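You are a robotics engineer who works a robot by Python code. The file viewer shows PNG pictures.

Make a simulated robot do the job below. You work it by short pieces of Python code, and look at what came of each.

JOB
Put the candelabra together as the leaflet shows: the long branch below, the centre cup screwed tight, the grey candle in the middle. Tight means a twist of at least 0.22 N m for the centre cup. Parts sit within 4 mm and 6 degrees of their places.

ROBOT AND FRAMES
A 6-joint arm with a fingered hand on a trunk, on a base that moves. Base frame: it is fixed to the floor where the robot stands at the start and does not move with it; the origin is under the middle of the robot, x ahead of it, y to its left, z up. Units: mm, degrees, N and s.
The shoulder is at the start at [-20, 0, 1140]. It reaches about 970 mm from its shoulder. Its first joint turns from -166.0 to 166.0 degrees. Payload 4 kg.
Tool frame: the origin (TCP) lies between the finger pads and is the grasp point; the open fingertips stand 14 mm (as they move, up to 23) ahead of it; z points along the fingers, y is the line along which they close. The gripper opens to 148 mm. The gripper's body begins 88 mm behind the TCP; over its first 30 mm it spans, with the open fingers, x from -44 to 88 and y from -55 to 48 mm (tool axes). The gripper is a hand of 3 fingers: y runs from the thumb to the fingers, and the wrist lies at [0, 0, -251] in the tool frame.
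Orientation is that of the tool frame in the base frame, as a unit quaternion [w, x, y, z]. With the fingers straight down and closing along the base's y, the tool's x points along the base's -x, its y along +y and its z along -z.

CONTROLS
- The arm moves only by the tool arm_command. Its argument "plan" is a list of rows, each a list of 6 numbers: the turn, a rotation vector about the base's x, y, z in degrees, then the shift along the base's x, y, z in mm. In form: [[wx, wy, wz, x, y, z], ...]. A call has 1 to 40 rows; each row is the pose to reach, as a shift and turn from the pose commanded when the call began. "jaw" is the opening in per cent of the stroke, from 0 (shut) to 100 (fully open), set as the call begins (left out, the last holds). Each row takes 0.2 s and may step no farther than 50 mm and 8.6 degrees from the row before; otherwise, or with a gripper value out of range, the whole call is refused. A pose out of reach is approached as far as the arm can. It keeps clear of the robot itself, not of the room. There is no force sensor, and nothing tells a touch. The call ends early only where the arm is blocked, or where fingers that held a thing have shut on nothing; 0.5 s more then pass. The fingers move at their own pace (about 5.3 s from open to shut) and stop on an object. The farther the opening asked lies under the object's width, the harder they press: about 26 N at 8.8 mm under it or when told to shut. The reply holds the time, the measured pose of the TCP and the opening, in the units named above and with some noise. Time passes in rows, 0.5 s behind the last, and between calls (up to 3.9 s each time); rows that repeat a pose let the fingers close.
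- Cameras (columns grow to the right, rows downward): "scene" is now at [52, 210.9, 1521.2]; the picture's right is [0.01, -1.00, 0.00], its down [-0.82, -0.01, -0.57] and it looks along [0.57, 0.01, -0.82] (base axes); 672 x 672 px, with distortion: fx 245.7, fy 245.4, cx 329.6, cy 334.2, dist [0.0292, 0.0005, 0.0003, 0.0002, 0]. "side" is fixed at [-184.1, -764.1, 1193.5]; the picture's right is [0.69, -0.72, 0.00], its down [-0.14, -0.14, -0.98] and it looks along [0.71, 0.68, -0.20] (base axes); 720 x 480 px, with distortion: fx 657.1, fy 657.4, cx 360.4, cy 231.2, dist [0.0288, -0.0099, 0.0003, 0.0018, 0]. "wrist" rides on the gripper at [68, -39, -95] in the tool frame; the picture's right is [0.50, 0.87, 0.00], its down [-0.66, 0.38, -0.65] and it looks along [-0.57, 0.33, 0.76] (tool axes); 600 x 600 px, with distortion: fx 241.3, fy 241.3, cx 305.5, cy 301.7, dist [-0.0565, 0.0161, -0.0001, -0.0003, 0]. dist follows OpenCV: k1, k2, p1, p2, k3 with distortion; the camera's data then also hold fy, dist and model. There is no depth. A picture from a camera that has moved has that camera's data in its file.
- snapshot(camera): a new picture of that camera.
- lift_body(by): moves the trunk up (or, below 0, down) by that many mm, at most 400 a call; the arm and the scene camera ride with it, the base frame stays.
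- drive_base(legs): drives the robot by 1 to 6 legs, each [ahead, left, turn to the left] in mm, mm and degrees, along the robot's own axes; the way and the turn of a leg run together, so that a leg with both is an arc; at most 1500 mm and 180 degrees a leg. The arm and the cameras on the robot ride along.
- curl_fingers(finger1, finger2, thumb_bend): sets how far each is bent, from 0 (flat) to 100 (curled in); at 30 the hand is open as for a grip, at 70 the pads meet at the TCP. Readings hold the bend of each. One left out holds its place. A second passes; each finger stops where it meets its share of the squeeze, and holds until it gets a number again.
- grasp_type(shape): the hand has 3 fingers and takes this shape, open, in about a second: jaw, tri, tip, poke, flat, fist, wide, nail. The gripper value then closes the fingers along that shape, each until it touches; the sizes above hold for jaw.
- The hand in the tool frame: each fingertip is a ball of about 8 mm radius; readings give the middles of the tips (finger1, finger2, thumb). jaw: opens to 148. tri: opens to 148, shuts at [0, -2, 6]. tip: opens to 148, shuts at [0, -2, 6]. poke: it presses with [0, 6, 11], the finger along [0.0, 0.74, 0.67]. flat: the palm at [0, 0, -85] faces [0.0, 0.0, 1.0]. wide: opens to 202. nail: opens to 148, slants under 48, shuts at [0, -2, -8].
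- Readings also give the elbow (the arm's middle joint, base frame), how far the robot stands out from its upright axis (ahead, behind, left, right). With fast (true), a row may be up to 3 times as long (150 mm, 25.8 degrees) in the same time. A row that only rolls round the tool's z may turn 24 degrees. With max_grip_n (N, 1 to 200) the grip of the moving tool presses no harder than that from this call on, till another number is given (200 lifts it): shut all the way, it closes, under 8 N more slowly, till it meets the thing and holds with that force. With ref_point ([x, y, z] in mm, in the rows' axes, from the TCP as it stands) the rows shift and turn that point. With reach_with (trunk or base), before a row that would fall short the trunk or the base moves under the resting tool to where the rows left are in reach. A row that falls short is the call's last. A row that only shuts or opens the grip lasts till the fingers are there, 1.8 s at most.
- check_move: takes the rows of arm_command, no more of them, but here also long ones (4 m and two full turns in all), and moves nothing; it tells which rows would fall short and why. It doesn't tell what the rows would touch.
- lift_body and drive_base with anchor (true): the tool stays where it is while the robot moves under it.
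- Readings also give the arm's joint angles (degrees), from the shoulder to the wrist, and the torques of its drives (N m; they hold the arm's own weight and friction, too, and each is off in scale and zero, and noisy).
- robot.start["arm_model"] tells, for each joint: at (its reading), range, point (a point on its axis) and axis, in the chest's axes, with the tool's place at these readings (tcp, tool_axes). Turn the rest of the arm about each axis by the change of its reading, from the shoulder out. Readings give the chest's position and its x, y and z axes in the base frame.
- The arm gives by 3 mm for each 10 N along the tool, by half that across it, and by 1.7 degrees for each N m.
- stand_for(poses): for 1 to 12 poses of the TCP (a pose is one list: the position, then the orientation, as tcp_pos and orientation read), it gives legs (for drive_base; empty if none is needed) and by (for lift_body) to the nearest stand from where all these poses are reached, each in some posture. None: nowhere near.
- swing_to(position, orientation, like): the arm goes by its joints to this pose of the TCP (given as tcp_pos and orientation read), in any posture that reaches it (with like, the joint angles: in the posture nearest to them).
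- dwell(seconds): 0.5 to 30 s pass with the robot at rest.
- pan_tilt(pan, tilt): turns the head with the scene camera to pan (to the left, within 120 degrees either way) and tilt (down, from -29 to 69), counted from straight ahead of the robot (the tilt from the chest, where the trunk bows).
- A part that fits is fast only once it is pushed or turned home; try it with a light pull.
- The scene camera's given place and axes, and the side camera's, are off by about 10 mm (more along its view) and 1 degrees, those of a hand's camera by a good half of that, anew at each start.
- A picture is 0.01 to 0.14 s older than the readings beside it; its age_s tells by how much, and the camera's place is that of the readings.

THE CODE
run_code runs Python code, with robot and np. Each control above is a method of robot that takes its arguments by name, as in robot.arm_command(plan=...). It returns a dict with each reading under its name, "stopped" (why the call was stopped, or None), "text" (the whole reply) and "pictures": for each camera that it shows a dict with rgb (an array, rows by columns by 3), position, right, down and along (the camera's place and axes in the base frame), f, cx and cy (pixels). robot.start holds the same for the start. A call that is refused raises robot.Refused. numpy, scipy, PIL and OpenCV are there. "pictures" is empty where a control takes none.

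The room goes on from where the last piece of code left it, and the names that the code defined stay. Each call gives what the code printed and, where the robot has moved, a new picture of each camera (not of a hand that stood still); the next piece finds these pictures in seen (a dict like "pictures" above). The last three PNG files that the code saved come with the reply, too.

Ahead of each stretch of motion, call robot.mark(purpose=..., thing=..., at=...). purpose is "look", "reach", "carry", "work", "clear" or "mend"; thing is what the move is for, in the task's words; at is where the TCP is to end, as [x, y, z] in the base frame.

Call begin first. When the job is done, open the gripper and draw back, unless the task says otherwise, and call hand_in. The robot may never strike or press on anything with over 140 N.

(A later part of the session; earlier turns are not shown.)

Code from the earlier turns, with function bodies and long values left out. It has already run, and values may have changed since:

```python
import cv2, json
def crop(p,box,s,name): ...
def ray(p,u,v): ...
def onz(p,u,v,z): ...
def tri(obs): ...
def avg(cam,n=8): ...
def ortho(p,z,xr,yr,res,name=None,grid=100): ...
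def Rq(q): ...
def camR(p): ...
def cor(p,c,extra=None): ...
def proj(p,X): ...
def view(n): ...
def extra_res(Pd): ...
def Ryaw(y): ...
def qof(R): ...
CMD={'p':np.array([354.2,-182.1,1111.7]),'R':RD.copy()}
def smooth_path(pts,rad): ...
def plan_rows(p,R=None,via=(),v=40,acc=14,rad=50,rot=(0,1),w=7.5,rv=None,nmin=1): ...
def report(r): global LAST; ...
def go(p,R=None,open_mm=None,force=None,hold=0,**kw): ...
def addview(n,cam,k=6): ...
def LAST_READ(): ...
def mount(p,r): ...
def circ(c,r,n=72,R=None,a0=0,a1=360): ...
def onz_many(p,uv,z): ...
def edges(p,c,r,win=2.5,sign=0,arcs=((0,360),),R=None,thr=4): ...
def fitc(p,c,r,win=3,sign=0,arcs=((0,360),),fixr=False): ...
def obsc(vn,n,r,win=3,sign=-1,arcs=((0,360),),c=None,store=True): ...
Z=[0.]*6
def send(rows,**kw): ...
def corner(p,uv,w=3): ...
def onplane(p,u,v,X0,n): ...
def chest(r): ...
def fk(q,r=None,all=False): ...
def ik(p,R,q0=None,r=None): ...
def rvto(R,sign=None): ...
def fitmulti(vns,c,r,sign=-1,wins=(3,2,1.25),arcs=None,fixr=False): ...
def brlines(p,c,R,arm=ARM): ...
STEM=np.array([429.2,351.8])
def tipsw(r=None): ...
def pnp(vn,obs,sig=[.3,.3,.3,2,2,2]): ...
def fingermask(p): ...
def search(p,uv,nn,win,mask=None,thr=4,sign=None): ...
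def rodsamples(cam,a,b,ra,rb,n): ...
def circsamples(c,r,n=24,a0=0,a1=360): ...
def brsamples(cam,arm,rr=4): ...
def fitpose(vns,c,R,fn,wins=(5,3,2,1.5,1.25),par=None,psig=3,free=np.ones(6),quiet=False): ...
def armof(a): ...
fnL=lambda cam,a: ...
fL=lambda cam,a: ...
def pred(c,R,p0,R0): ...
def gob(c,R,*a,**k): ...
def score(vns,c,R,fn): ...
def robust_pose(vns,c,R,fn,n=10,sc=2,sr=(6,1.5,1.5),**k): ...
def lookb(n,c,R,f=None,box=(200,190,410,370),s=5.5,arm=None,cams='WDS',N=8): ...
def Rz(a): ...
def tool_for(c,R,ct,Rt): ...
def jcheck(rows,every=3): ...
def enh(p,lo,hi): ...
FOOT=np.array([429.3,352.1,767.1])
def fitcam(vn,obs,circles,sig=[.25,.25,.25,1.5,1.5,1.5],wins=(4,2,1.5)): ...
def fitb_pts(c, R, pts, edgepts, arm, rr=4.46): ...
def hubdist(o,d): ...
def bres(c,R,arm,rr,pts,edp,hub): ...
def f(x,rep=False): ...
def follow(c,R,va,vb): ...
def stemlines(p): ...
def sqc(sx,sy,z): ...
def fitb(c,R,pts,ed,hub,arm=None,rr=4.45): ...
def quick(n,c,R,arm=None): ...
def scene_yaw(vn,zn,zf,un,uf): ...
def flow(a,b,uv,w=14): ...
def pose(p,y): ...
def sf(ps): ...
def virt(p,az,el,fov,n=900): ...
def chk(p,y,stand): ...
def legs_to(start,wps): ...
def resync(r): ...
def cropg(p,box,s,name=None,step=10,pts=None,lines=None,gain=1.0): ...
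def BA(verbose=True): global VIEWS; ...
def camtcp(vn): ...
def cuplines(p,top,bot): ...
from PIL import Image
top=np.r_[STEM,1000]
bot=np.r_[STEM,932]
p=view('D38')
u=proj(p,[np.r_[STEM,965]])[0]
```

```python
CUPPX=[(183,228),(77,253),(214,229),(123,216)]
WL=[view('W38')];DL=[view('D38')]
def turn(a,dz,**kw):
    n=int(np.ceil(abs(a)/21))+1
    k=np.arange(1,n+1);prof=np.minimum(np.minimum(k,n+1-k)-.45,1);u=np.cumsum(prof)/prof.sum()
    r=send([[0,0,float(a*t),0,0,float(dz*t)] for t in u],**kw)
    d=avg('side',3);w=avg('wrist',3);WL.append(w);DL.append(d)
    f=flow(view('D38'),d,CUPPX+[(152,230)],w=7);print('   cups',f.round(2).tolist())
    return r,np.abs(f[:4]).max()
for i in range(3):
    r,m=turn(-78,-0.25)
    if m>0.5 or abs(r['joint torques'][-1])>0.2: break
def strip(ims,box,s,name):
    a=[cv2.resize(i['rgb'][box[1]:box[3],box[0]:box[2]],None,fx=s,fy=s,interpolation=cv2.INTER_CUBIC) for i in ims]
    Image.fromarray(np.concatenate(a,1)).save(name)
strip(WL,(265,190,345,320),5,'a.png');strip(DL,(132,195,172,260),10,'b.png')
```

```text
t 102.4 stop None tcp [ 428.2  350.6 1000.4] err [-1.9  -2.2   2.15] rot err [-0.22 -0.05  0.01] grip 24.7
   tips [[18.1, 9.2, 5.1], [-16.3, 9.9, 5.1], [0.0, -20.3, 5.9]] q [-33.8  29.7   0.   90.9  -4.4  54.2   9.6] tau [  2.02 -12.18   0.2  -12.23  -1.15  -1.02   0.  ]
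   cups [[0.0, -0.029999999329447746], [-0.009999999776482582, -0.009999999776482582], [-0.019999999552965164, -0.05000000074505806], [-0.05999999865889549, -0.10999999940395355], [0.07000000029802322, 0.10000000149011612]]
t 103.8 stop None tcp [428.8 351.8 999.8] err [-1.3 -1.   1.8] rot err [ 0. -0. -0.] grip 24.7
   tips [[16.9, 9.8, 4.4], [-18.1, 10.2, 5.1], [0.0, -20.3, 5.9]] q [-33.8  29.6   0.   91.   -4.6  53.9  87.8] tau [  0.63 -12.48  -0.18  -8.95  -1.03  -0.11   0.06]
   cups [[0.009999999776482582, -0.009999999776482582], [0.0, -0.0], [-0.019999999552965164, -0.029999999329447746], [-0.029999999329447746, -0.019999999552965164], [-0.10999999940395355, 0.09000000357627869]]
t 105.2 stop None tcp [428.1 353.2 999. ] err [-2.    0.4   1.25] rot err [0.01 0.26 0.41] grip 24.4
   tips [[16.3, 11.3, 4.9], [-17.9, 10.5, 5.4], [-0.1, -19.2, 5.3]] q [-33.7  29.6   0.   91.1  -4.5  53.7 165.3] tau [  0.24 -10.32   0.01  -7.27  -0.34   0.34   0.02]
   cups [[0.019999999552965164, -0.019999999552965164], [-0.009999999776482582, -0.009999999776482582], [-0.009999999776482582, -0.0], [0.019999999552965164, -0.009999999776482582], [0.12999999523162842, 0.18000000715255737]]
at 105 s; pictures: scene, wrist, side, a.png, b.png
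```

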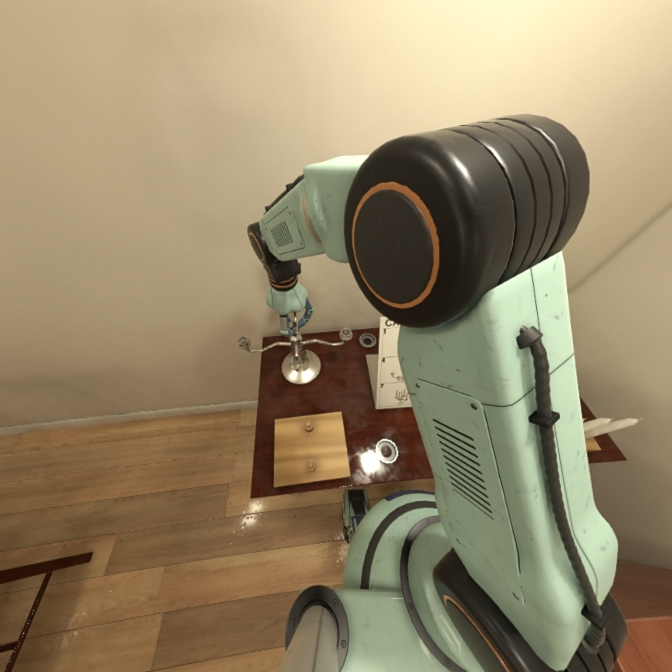

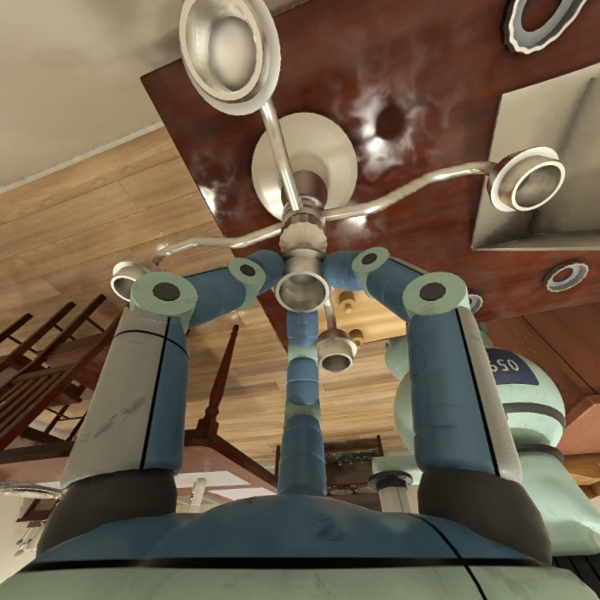

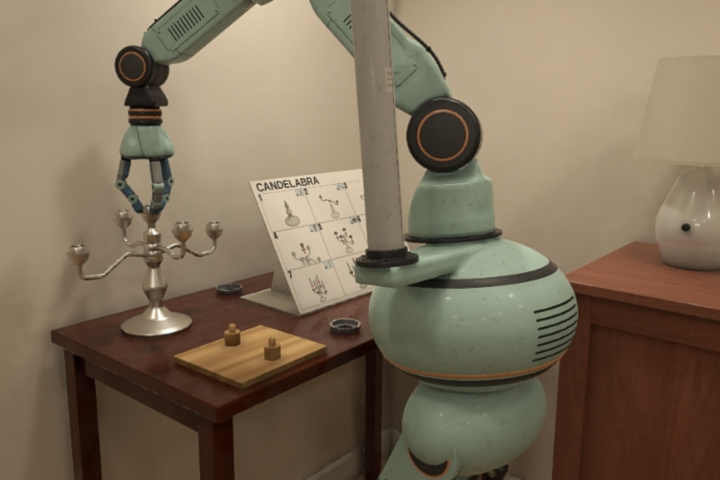

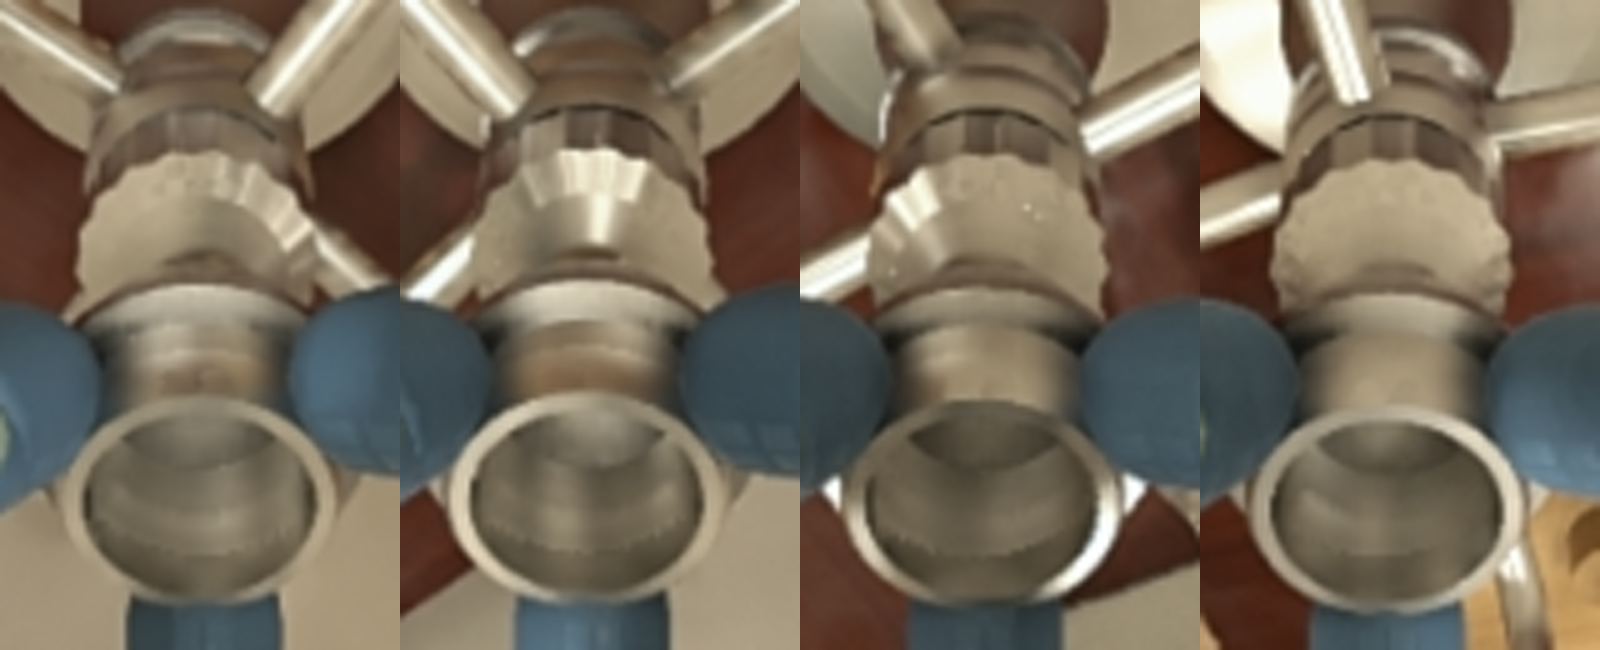

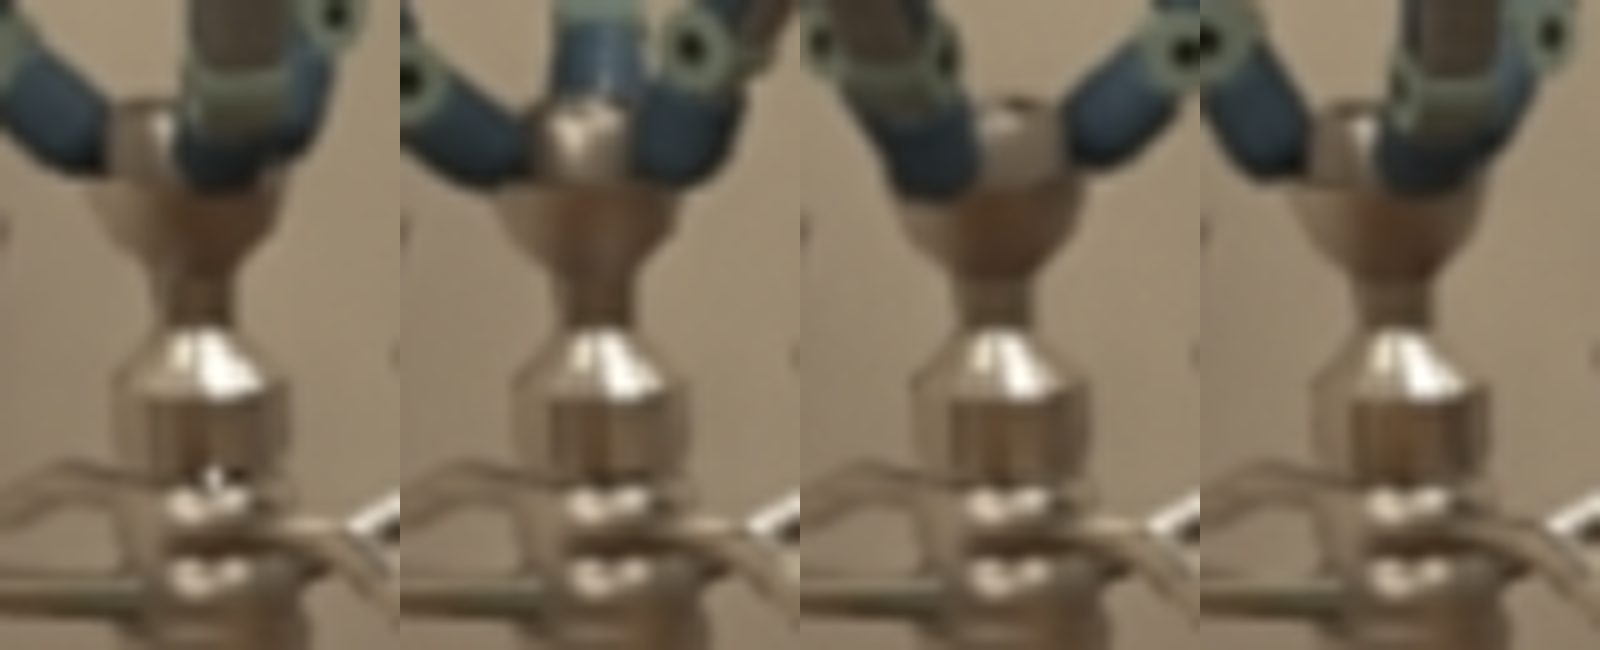

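```python
def rollrows(a,d=(0,0,0),w=23.5):
    for n in range(1,40):
        k=np.arange(1,n+1);prof=np.minimum(np.minimum(k,n+1-k)-.45,1.6);u=np.cumsum(prof)/prof.sum()
        if np.diff(np.r_[0,u]).max()*abs(a)<=w:break
    return [[0,0,float(a*t),*map(float,np.array(d)*t)] for t in u]
robot.mark(purpose='work',thing='centre cup',at=[429.2,351.8,999])
send([Z]+rollrows(328,(0,-.3,1.5)),jaw=42/1.48)
addview('W39','wrist');addview('D39','side')
print(flow(view('D38'),view('D39'),CUPPX+[(152,230)],w=7).round(2).tolist())
fitcam('W39',{},[(FOOT,65.8,0,360)])
top=np.r_[STEM,998.5];bot=np.r_[STEM,930.5]
p=view('D39');u=proj(p,[np.r_[STEM,965]])[0]
cropg(p,(int(u[0]-35),int(u[1]-35),int(u[0]+35),int(u[1]+35)),13,'a.png',step=10,lines=cuplines(p,top,bot)[:1])
p=view('W39');u=proj(p,[np.r_[STEM,965]])[0]
cropg(p,(int(u[0]-85),int(u[1]-85),int(u[0]+85),int(u[1]+85)),6,'c.png',step=20,lines=cuplines(p,top,bot)[:1]);print(camtcp('W39'),CMD['p'])
```

```text
t 109.6 stop None tcp [ 429.   354.3 1000.9] err [-1.1   1.8   1.65] rot err [-0.02  0.11  0.33] grip 40.4
   tips [[25.1, 15.0, 5.7], [-25.2, 13.8, 6.2], [0.4, -29.0, 6.8]] q [ -33.7   29.6    0.    90.8   -4.5   54.  -162.8] tau [ -1.78 -12.39   0.43  -9.86   0.19   0.09   0.02]
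[[0.019999999552965164, 0.009999999776482582], [-0.0, -0.0], [0.009999999776482582, -0.029999999329447746], [-0.07000000029802322, -0.15000000596046448], [0.09000000357627869, 0.17000000178813934]]
cam W39 [ 0.02  0.04 -0.01 -0.52 -0.16 -1.32] 47 edge 0.12 pts []
[429.67 353.92 999.4 ] [430.1  352.5  999.25]
at 110 s; pictures: scene, wrist, side, a.png, c.png
```

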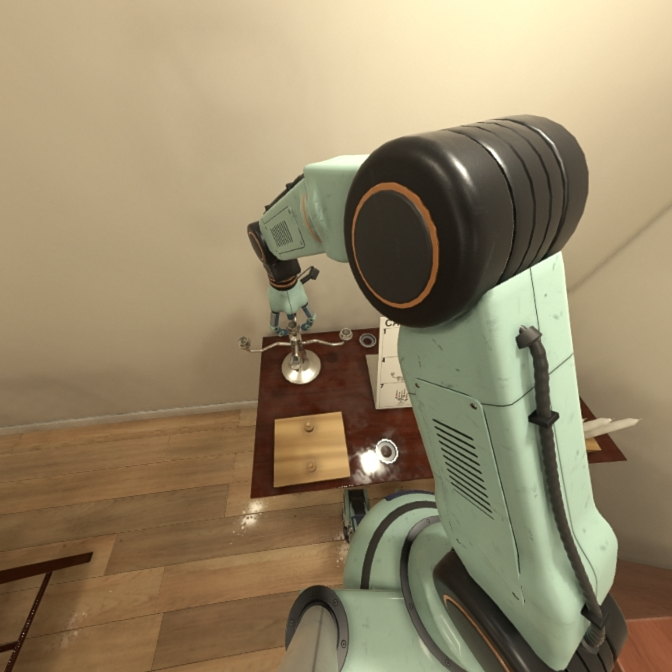

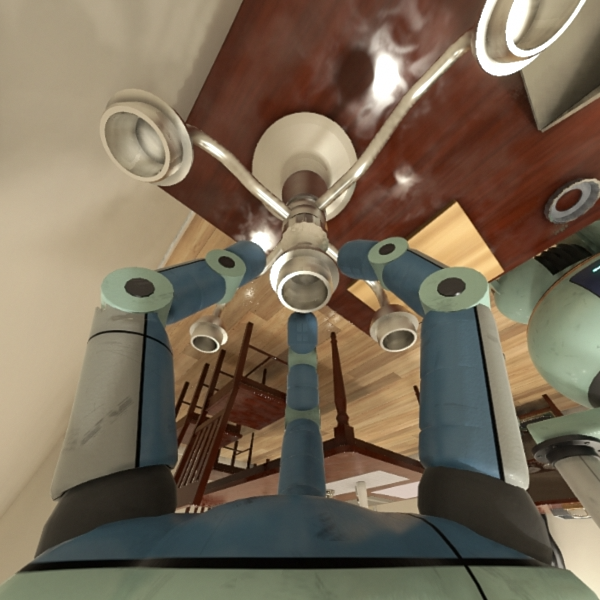

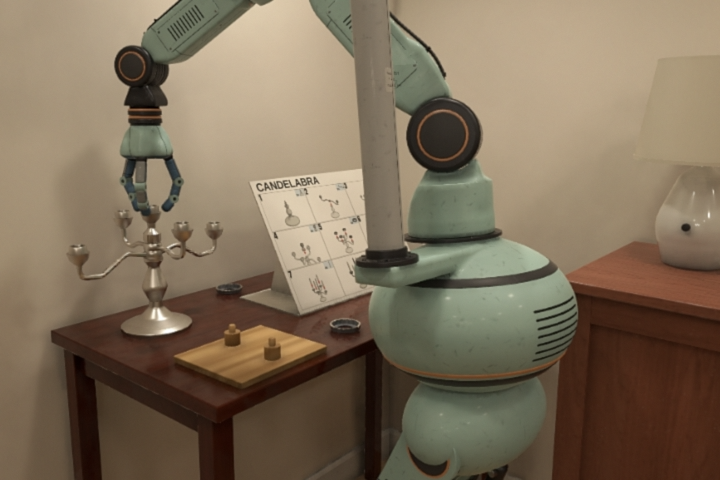

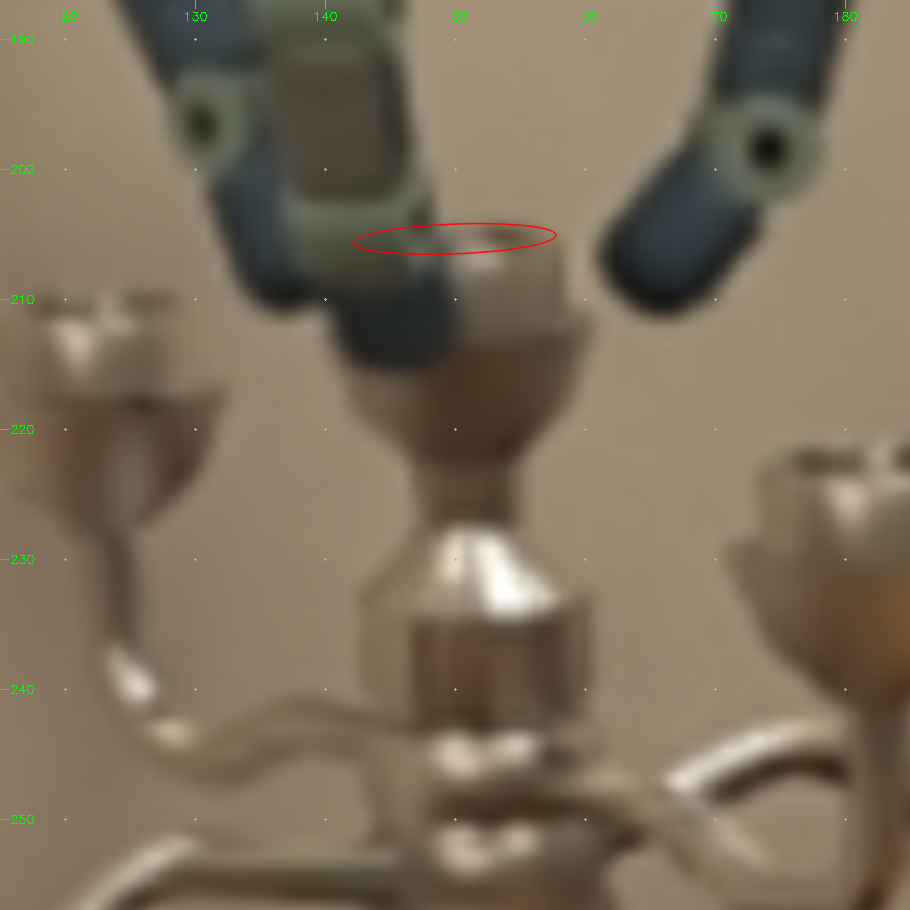

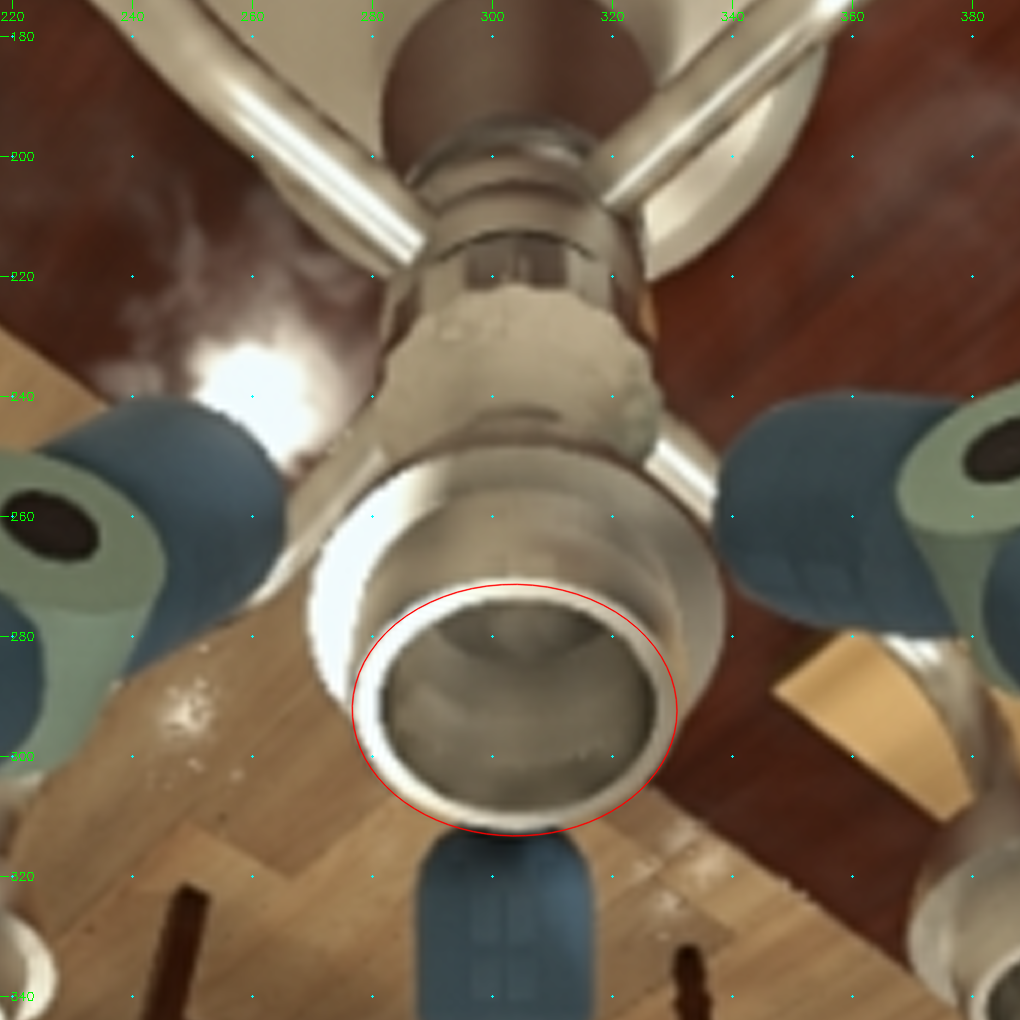

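```python
send([[0,0,0,0,-.8,0]]*2,jaw=0,max_grip_n=14)
if LAST['grip_width']>27: send([Z],jaw=0,max_grip_n=14)
WL=[avg('wrist',3)];DL=[avg('side',3)]
for i in range(5):
    r,m=turn(-66,-1.2 if i==0 else -0.2)
    if m>0.4 or abs(r['joint torques'][-1])>0.17: break
strip(WL,(265,190,345,320),4,'a.png');strip(DL,(132,195,172,260),8,'b.png')
```

```text
t 111.1 stop None tcp [ 429.6  353.  1000. ] err [-0.5   1.3   0.75] rot err [-0.26  0.2   0.1 ] grip 22.8
   tips [[17.2, 10.6, 6.4], [-18.1, 10.4, 5.2], [-0.5, -18.4, 6.9]] q [ -33.7   29.6    0.    91.    -4.3   54.  -162.6] tau [ -0.51 -11.72   0.02  -9.17  -0.41   0.09   0.01]
t 112.6 stop None tcp [428.8 352.6 999.4] err [-1.3   0.9   1.35] rot err [-0.42  0.19 -0.05] grip 22.6
   tips [[17.9, 8.5, 6.5], [-16.1, 12.1, 6.1], [-0.2, -18.3, 6.0]] q [-33.6  29.7   0.   90.8  -4.2  54.2 -96.5] tau [ -0.58 -12.63   0.34  -9.91  -0.41  -0.5    0.08]
   cups [[0.009999999776482582, -0.019999999552965164], [-0.0, -0.019999999552965164], [0.009999999776482582, -0.029999999329447746], [-0.03999999910593033, -0.20000000298023224], [-0.10000000149011612, 0.3400000035762787]]
t 114.0 stop None tcp [429.2 352.7 999.2] err [-0.9   1.    1.35] rot err [0.07 0.32 0.01] grip 22.9
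   tips [[17.4, 8.4, 6.8], [-18.4, 9.8, 6.2], [0.0, -18.9, 5.1]] q [-33.7  29.4   0.   91.4  -4.4  53.5 -30.4] tau [ -1.47 -12.17   0.22 -10.62   0.18  -0.59   0.01]
   cups [[-0.03999999910593033, -0.03999999910593033], [-0.03999999910593033, -0.019999999552965164], [-0.009999999776482582, -0.18000000715255737], [-0.05999999865889549, -0.05000000074505806], [-0.09000000357627869, 0.41999998688697815]]
t 115.3 stop None tcp [427.8 352.5 998.5] err [-2.3   0.8   0.85] rot err [ 0.   -0.   -0.18] grip 23.4
   tips [[17.4, 8.4, 6.8], [-17.7, 9.1, 5.7], [0.0, -18.9, 5.1]] q [-33.9  29.5   0.   91.3  -4.7  53.7  36.2] tau [ -0.14 -11.56   0.    -9.52  -0.58  -0.19  -0.02]
   cups [[-0.019999999552965164, -0.05999999865889549], [-0.0, -0.019999999552965164], [0.019999999552965164, -0.029999999329447746], [-0.03999999910593033, -0.11999999731779099], [0.1899999976158142, 0.6800000071525574]]
t 116.6 stop None tcp [428.1 351.3 999.2] err [-2.   -0.4   1.75] rot err [-0.03 -0.25  0.02] grip 23.5
   tips [[17.4, 8.4, 6.8], [-18.8, 10.2, 6.6], [0.0, -18.9, 5.1]] q [-33.9  29.7   0.   91.   -4.7  54.  101.8] tau [  1.18 -11.36   0.43  -9.56  -0.86  -0.07   0.03]
   cups [[0.009999999776482582, -0.019999999552965164], [-0.019999999552965164, -0.019999999552965164], [-0.0, -0.029999999329447746], [0.009999999776482582, -0.03999999910593033], [-0.2199999988079071, 0.7200000286102295]]
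t 117.9 stop None tcp [428.9 352.5 997.6] err [-1.2   0.8   0.35] rot err [-0.47 -0.07  0.05] grip 23.5
   tips [[17.1, 10.0, 5.9], [-19.0, 10.1, 5.5], [0.0, -18.9, 5.1]] q [-33.8  29.9   0.   90.6  -4.5  54.5 167.7] tau [ -0.93 -11.54   0.17  -8.    -0.51   0.23  -0.01]
   cups [[-0.0, 0.009999999776482582], [0.019999999552965164, -0.0], [-0.019999999552965164, 0.029999999329447746], [0.009999999776482582, 0.009999999776482582], [0.09000000357627869, 0.8799999952316284]]
at 118 s; pictures: scene, wrist, side, a.png, b.png
```

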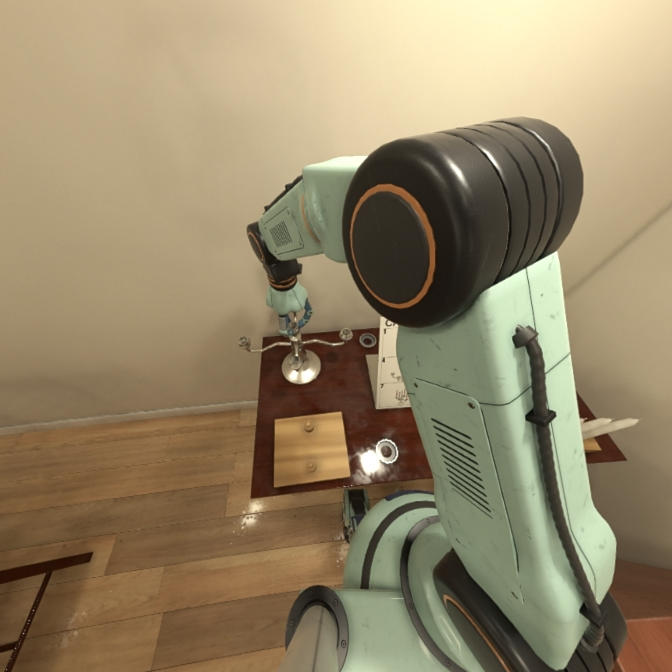

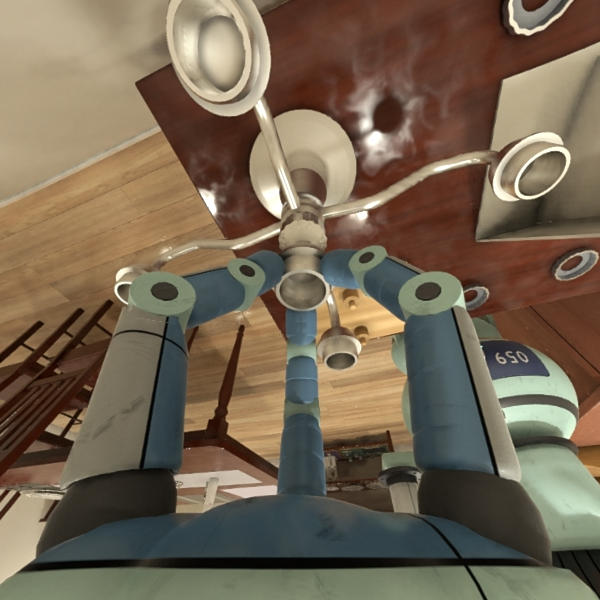

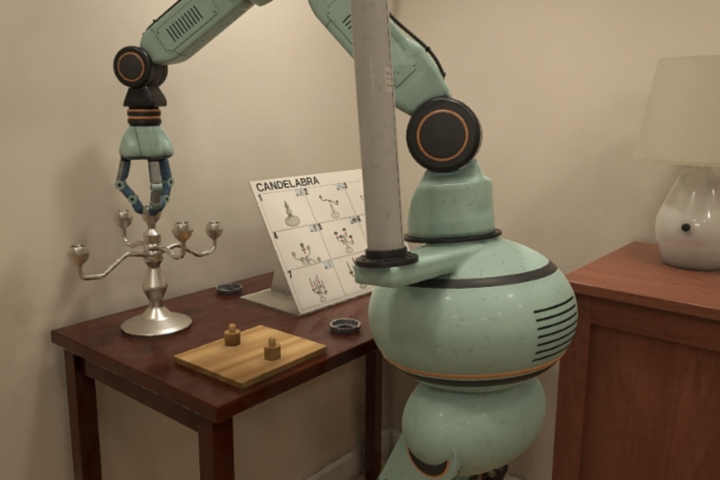

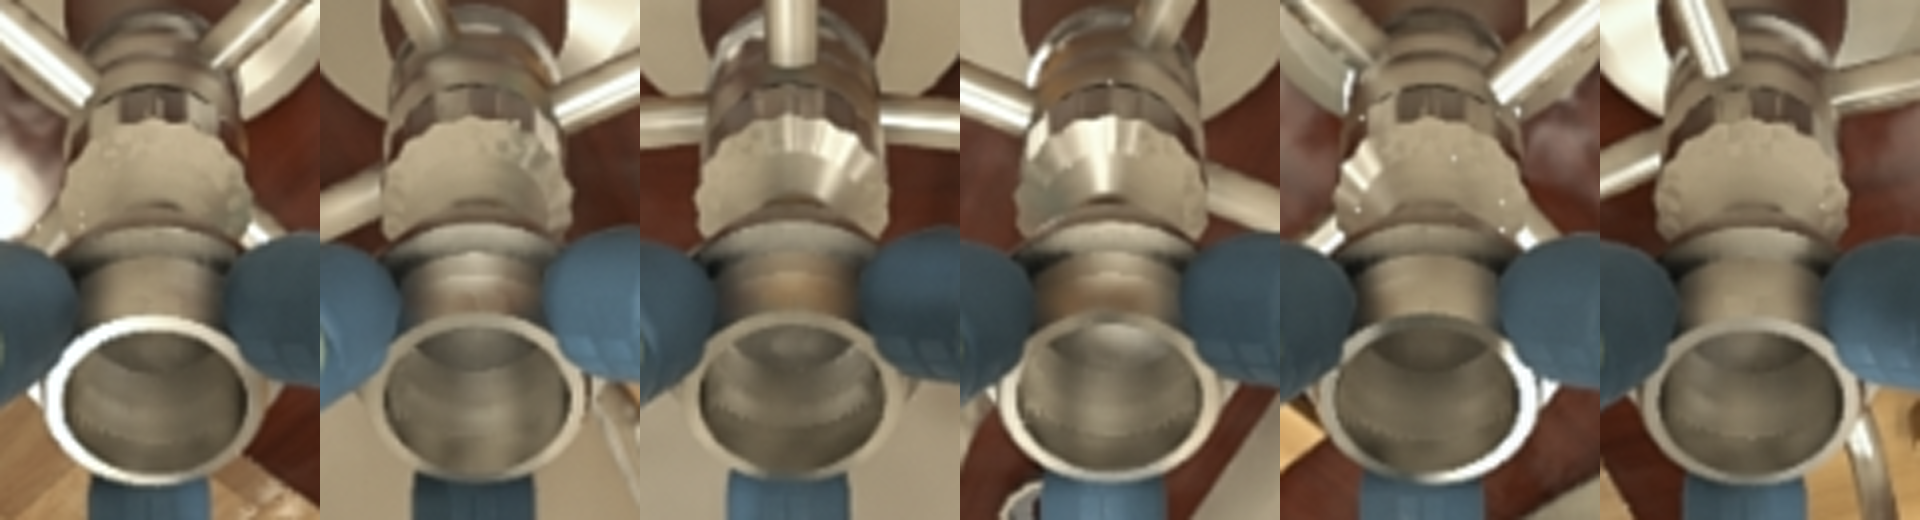

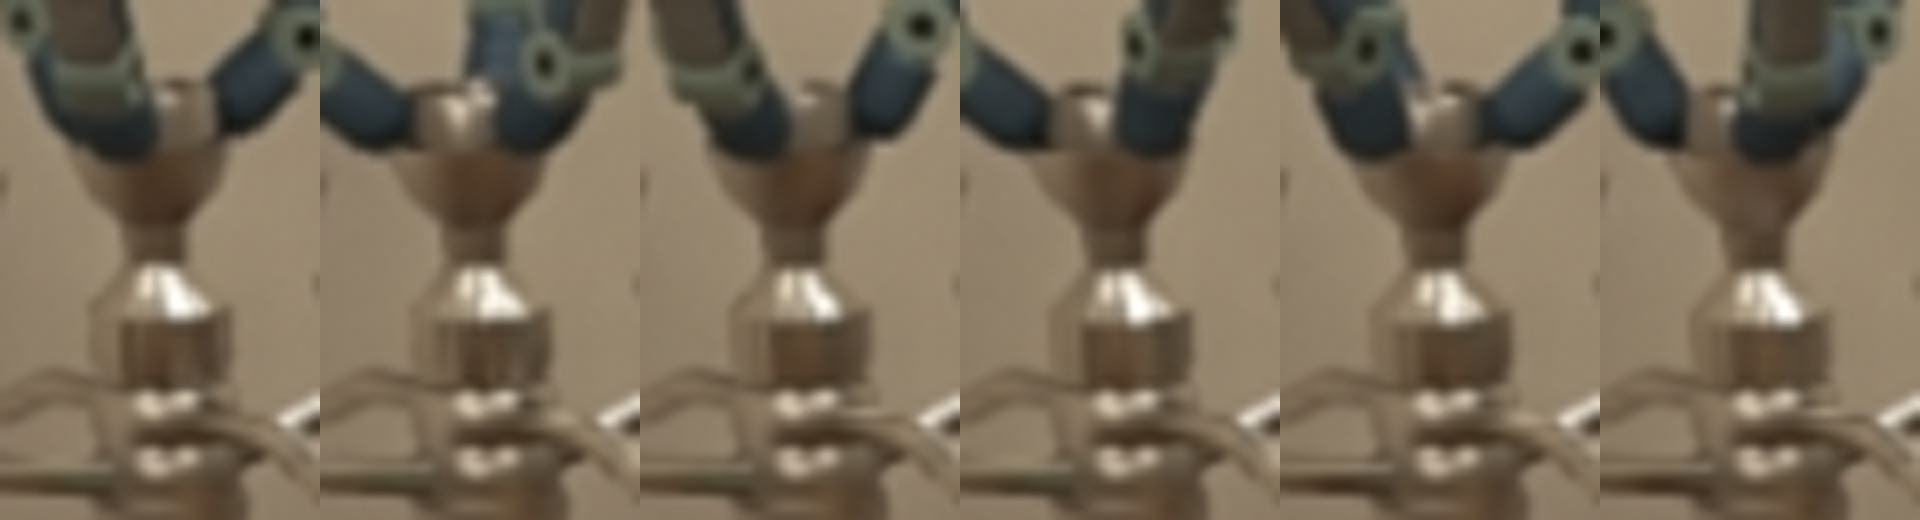

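```python
send([Z]+rollrows(270,(0,0,0.6)),jaw=40/1.48)
send([Z],jaw=0,max_grip_n=18)
if LAST['grip_width']>27: send([Z],jaw=0,max_grip_n=18)
WL=[avg('wrist',3)];DL=[avg('side',3)]
for i in range(6):
    r,m=turn(-44,-1.4 if i==0 else -0.15)
    if m>0.4 or abs(r['joint torques'][-1])>0.15: break
strip(WL,(265,190,345,320),3.5,'a.png');strip(DL,(132,195,172,260),7,'b.png')
```

```text
t 121.7 stop None tcp [429.4 352.7 997.4] err [-0.7   1.   -0.45] rot err [-0.26 -0.02  0.06] grip 40.4
   tips [[24.5, 13.7, 6.0], [-23.7, 13.7, 6.5], [-0.2, -28.5, 5.6]] q [ -33.7   29.8    0.    90.9   -4.4   54.1 -102.4] tau [ -2.35 -12.76   0.29  -9.92   0.06   0.13   0.06]
t 123.2 stop None tcp [428.6 352.6 997.9] err [-1.5   0.9   0.05] rot err [-0.28  0.23 -0.16] grip 23.6
   tips [[18.2, 10.1, 5.7], [-17.2, 9.3, 5.5], [-0.2, -19.1, 5.6]] q [ -33.6   29.7    0.    90.9   -4.1   54.  -102.4] tau [  0.19 -12.04   0.17  -8.24  -0.65   0.4   -0.06]
t 124.4 stop None tcp [429.2 352.7 997.6] err [-0.9   1.    1.15] rot err [0.24 0.25 0.27] grip 23.8
   tips [[17.7, 9.0, 6.4], [-16.0, 10.3, 6.5], [-0.2, -19.1, 5.6]] q [-33.8  29.5   0.   91.3  -4.5  53.4 -58.5] tau [-2.07 -9.77  0.25 -4.57  0.16  0.55  0.05]
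   cups [[-0.0, 0.009999999776482582], [0.019999999552965164, -0.0], [-0.03999999910593033, -0.0], [0.019999999552965164, -0.019999999552965164], [0.12999999523162842, 0.8999999761581421]]
t 125.5 stop None tcp [429.1 352.6 998.7] err [-1.   0.9  2.4] rot err [0.36 0.04 0.16] grip 23.8
   tips [[17.7, 9.0, 6.4], [-16.0, 8.6, 5.9], [-0.2, -19.1, 5.6]] q [-33.9  29.5   0.   91.3  -5.   53.4 -13.9] tau [ -2.66 -11.02  -0.41  -7.94   0.5   -0.16   0.03]
   cups [[-0.029999999329447746, -0.029999999329447746], [-0.009999999776482582, -0.009999999776482582], [0.029999999329447746, -0.05000000074505806], [-0.029999999329447746, -0.07999999821186066], [-0.019999999552965164, 0.9399999976158142]]
t 126.7 stop None tcp [429.6 353.  998.4] err [-0.5   1.3   2.25] rot err [ 0.24 -0.34  0.36] grip 24.1
   tips [[17.7, 9.0, 6.4], [-16.8, 8.0, 5.7], [-0.2, -19.1, 5.6]] q [-33.9  29.6   0.   91.3  -5.   53.7  29.8] tau [ -1.95 -11.2   -0.04  -8.86   0.15  -0.43   0.1 ]
   cups [[-0.029999999329447746, -0.07000000029802322], [-0.03999999910593033, -0.029999999329447746], [0.03999999910593033, -0.03999999910593033], [-0.029999999329447746, -0.12999999523162842], [0.11999999731779099, 1.0700000524520874]]
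t 127.9 stop None tcp [430.3 351.7 998.2] err [0.2 0.  2.2] rot err [-0.01 -0.36  0.23] grip 24.0
   tips [[17.7, 9.0, 6.4], [-16.8, 8.0, 5.7], [-0.2, -19.1, 5.6]] q [-34.   29.6   0.   91.2  -5.1  53.8  74.1] tau [ -1.51 -10.79  -0.03  -9.51  -0.07  -0.54   0.05]
   cups [[-0.05000000074505806, -0.03999999910593033], [-0.03999999910593033, -0.029999999329447746], [0.029999999329447746, -0.03999999910593033], [0.009999999776482582, -0.009999999776482582], [-0.019999999552965164, 1.1299999952316284]]
t 129.0 stop None tcp [428.3 350.5 997.8] err [-1.8  -1.2   1.95] rot err [-0.24 -0.09  0.32] grip 24.1
   tips [[17.7, 9.0, 6.4], [-16.8, 8.0, 5.7], [-0.2, -19.1, 5.6]] q [-33.8  29.8   0.   91.   -4.6  54.1 117.7] tau [  1.58 -11.33  -0.21  -9.35  -0.77  -0.57   0.08]
   cups [[-0.05999999865889549, -0.03999999910593033], [-0.07000000029802322, -0.05000000074505806], [-0.009999999776482582, -0.03999999910593033], [0.009999999776482582, -0.05000000074505806], [-0.10000000149011612, 1.2300000190734863]]
t 130.1 stop None tcp [427.6 352.3 998.8] err [-2.5  0.6  3.1] rot err [-0.36 -0.3   0.46] grip 24.0
   tips [[18.0, 10.5, 5.9], [-17.6, 9.7, 7.2], [-0.2, -19.1, 5.6]] q [-33.9  29.8   0.   90.9  -4.6  54.2 161.5] tau [  1.65 -10.89   0.16  -8.35  -1.24  -0.08   0.07]
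   cups [[-0.009999999776482582, -0.07000000029802322], [-0.029999999329447746, -0.05999999865889549], [-0.029999999329447746, -0.019999999552965164], [-0.019999999552965164, -0.05000000074505806], [0.09000000357627869, 1.2699999809265137]]
at 130 s; pictures: scene, wrist, side, a.png, b.png
```

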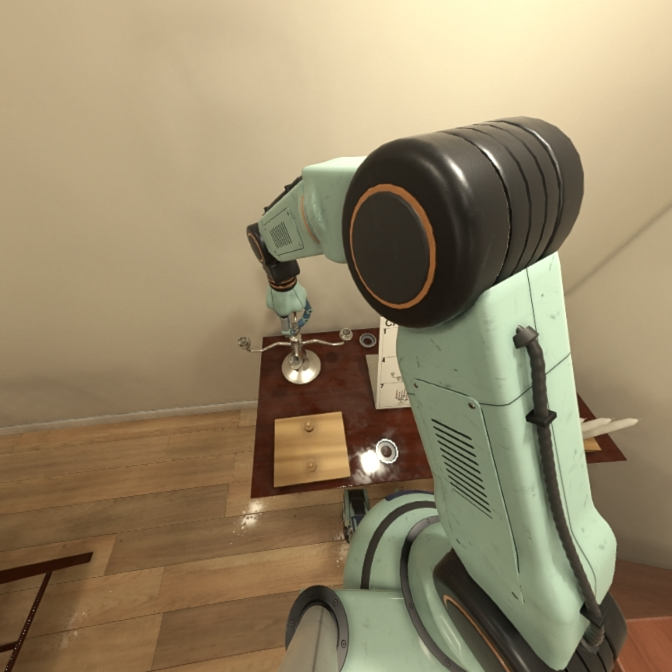

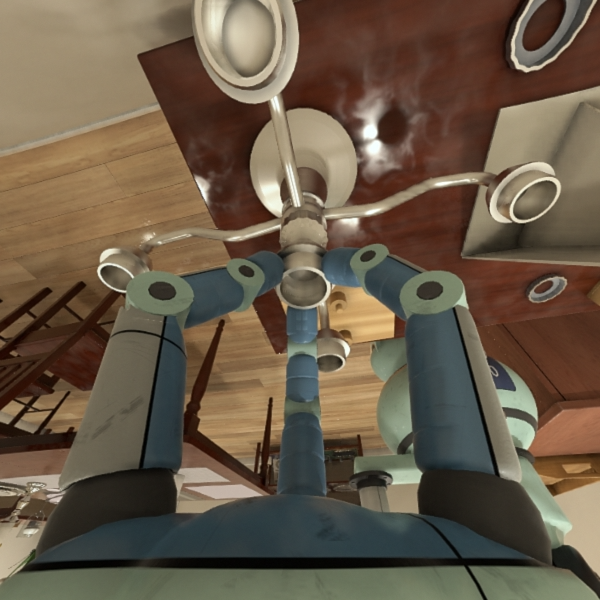

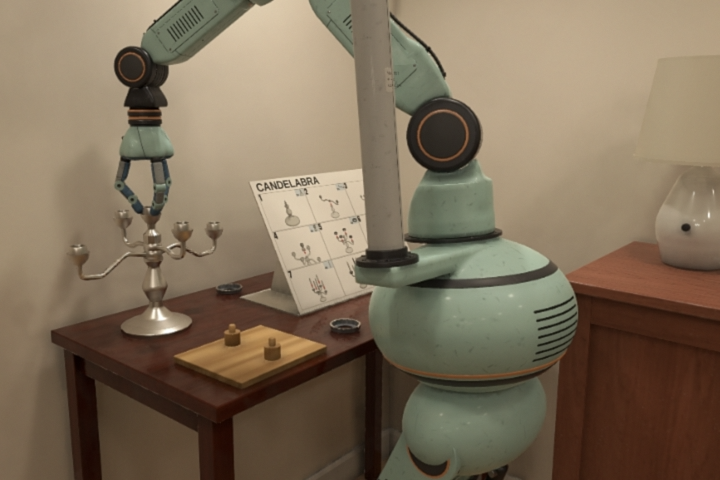

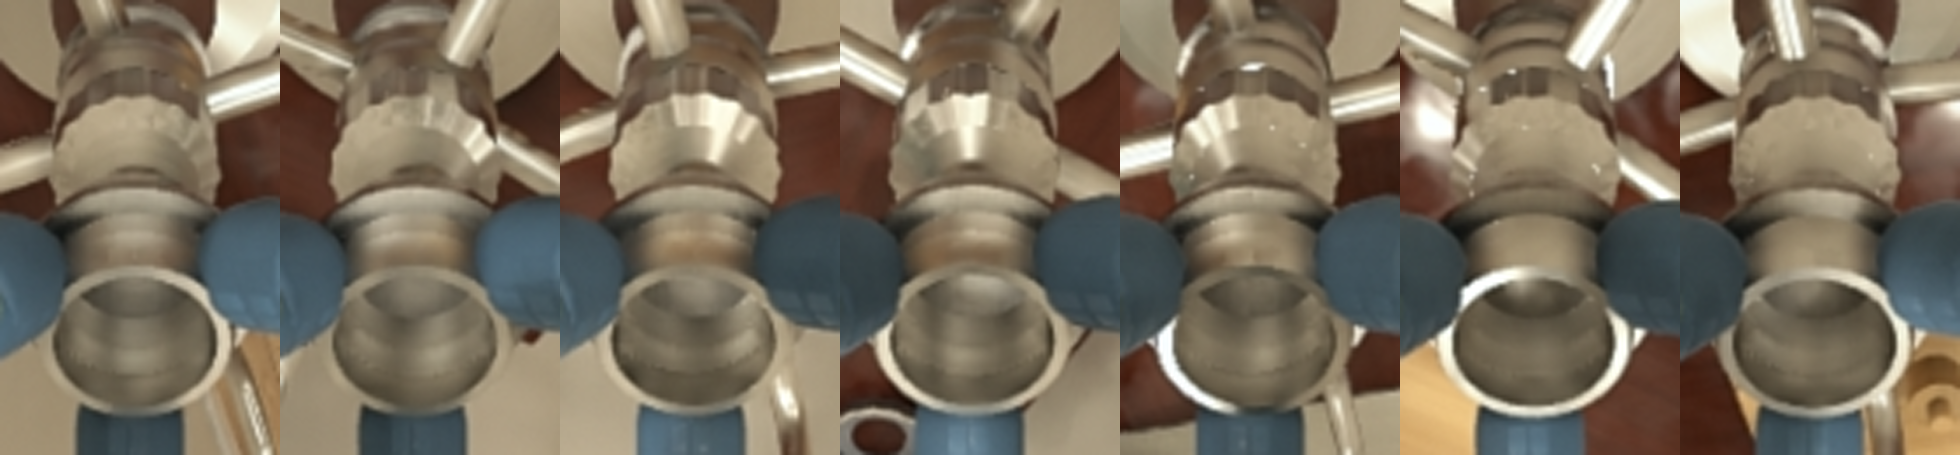

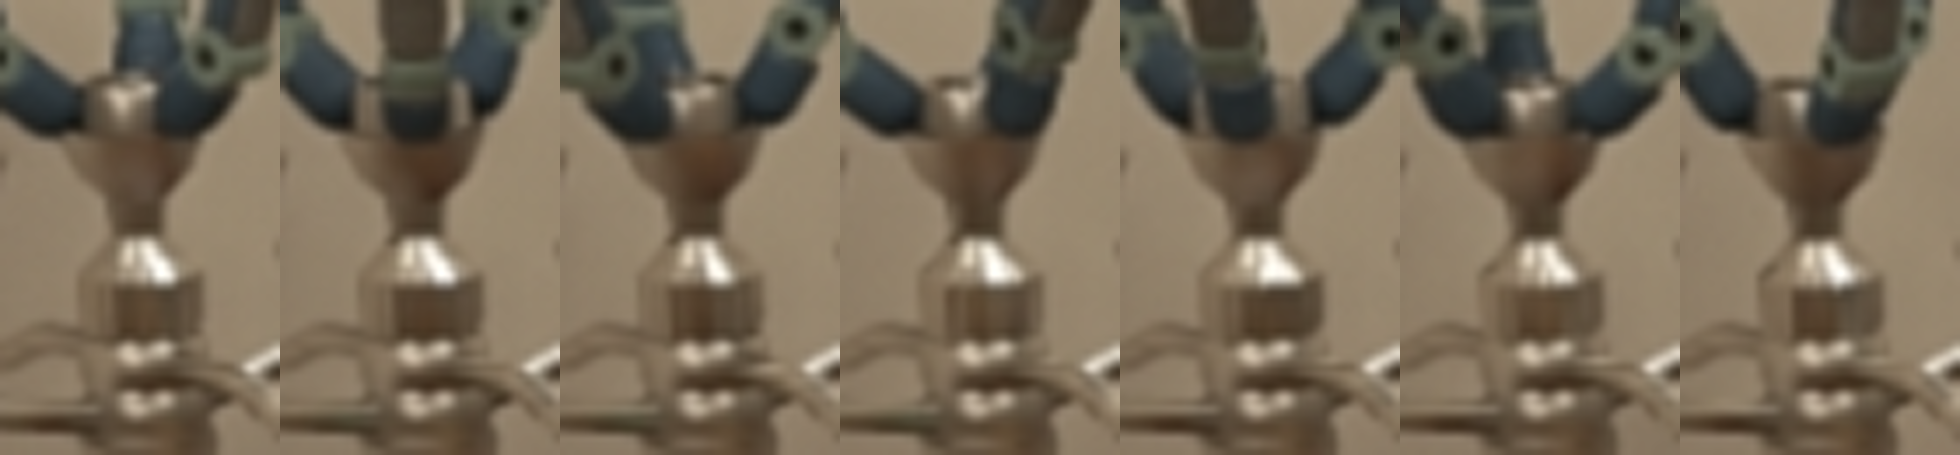

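```python
send([[0,0,0,0,0,1.2]]*3+[[a[0],a[1],a[2],0,0,1.2+a[5]] for a in rollrows(270,(0,0,0.3))],jaw=40/1.48)
send([Z],jaw=0,max_grip_n=20)
if LAST['grip_width']>27: send([Z],jaw=0,max_grip_n=20)
WL=[avg('wrist',3)];DL=[avg('side',3)]
for i in range(6):
    r,m=turn(-44,-1.8 if i==0 else -0.12)
    if m>0.4 or abs(r['joint torques'][-1])>0.17: break
strip(WL,(265,190,345,320),3.5,'a.png');strip(DL,(132,195,172,260),7,'b.png')
```

```text
t 133.6 stop None tcp [428.9 354.2 997.2] err [-1.2  2.5  0. ] rot err [-0.04 -0.11  0.3 ] grip 39.0
   tips [[24.0, 13.6, 6.3], [-25.0, 13.8, 5.2], [0.2, -27.8, 6.1]] q [ -33.8   29.8    0.    91.1   -4.6   53.8 -108.5] tau [ -1.61 -13.22   0.06  -9.32  -0.05   0.02   0.05]
t 134.7 stop None tcp [428.6 354.3 997.6] err [-1.5  2.6  0.4] rot err [-0.18  0.18  0.08] grip 22.1
   tips [[18.4, 9.6, 6.0], [-17.5, 9.1, 6.2], [-0.1, -17.6, 6.0]] q [ -33.8   29.7    0.    91.    -4.4   53.8 -108.4] tau [ -0.53 -11.72   0.11  -8.84  -0.27   0.41  -0.12]
t 135.9 stop None tcp [429.4 354.3 997.2] err [-0.7  2.6  1.8] rot err [-0.2   0.47  0.03] grip 22.5
   tips [[17.1, 9.2, 5.9], [-16.9, 9.7, 6.6], [-0.1, -17.6, 6.0]] q [-33.6  29.6   0.   91.3  -4.1  53.4 -64.7] tau [ -2.93 -10.95   0.18  -5.96   0.51   0.46   0.09]
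   cups [[-0.029999999329447746, -0.009999999776482582], [0.0, -0.009999999776482582], [-0.0, -0.0], [0.009999999776482582, -0.07000000029802322], [0.10999999940395355, 1.4500000476837158]]
t 137.0 stop None tcp [428.8 352.9 997.1] err [-1.3   1.2   1.82] rot err [0.31 0.16 0.16] grip 22.5
   tips [[17.1, 9.2, 5.9], [-17.3, 8.8, 6.5], [-0.1, -17.6, 6.0]] q [-33.8  29.5   0.   91.5  -4.7  53.1 -20.2] tau [ -2.99 -11.18   0.19  -7.92   0.66  -0.13   0.07]
   cups [[-0.05999999865889549, -0.029999999329447746], [-0.029999999329447746, -0.009999999776482582], [0.0, -0.05000000074505806], [-0.05999999865889549, -0.10000000149011612], [-0.12999999523162842, 1.5199999809265137]]
t 138.1 stop None tcp [429.7 352.  997.1] err [-0.4   0.3   1.94] rot err [0.22 0.13 0.1 ] grip 22.5
   tips [[17.1, 9.2, 5.9], [-17.3, 8.8, 6.5], [-0.1, -17.6, 6.0]] q [-33.8  29.5   0.   91.7  -4.8  53.1  23.8] tau [ -1.94 -10.61  -0.06  -9.71   0.46  -0.34   0.09]
   cups [[-0.05000000074505806, -0.03999999910593033], [-0.03999999910593033, -0.019999999552965164], [0.029999999329447746, -0.05999999865889549], [-0.05999999865889549, -0.18000000715255737], [-0.05999999865889549, 1.590000033378601]]
t 139.2 stop None tcp [429.9 351.  997.4] err [-0.2  -0.7   2.36] rot err [ 0.23 -0.43  0.17] grip 22.5
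   tips [[17.1, 9.2, 5.9], [-17.3, 8.8, 6.5], [-0.1, -17.6, 6.0]] q [-34.   29.6   0.   91.6  -5.1  53.4  68.2] tau [  1.02 -10.84  -0.15  -9.11  -0.26  -0.21   0.04]
   cups [[-0.20000000298023224, 0.07000000029802322], [-0.11999999731779099, -0.05000000074505806], [0.2199999988079071, -0.03999999910593033], [0.20000000298023224, -0.07999999821186066], [0.019999999552965164, 1.690000057220459]]
t 140.4 stop None tcp [428.2 351.9 996.2] err [-1.9   0.2   1.28] rot err [-0.06 -0.25  0.34] grip 22.4
   tips [[17.1, 9.2, 5.9], [-17.0, 9.3, 6.3], [-0.1, -17.6, 6.0]] q [-34.   29.8   0.   91.2  -4.9  53.8 111.9] tau [  1.78 -11.35   0.2   -9.37  -0.79  -0.6    0.25]
   cups [[-2.7699999809265137, 0.5899999737739563], [-1.4199999570846558, -0.5299999713897705], [1.659999966621399, 0.2199999988079071], [2.640000104904175, -0.3499999940395355], [-0.07999999821186066, 1.659999966621399]]
at 140 s; pictures: scene, wrist, side, a.png, b.png
```

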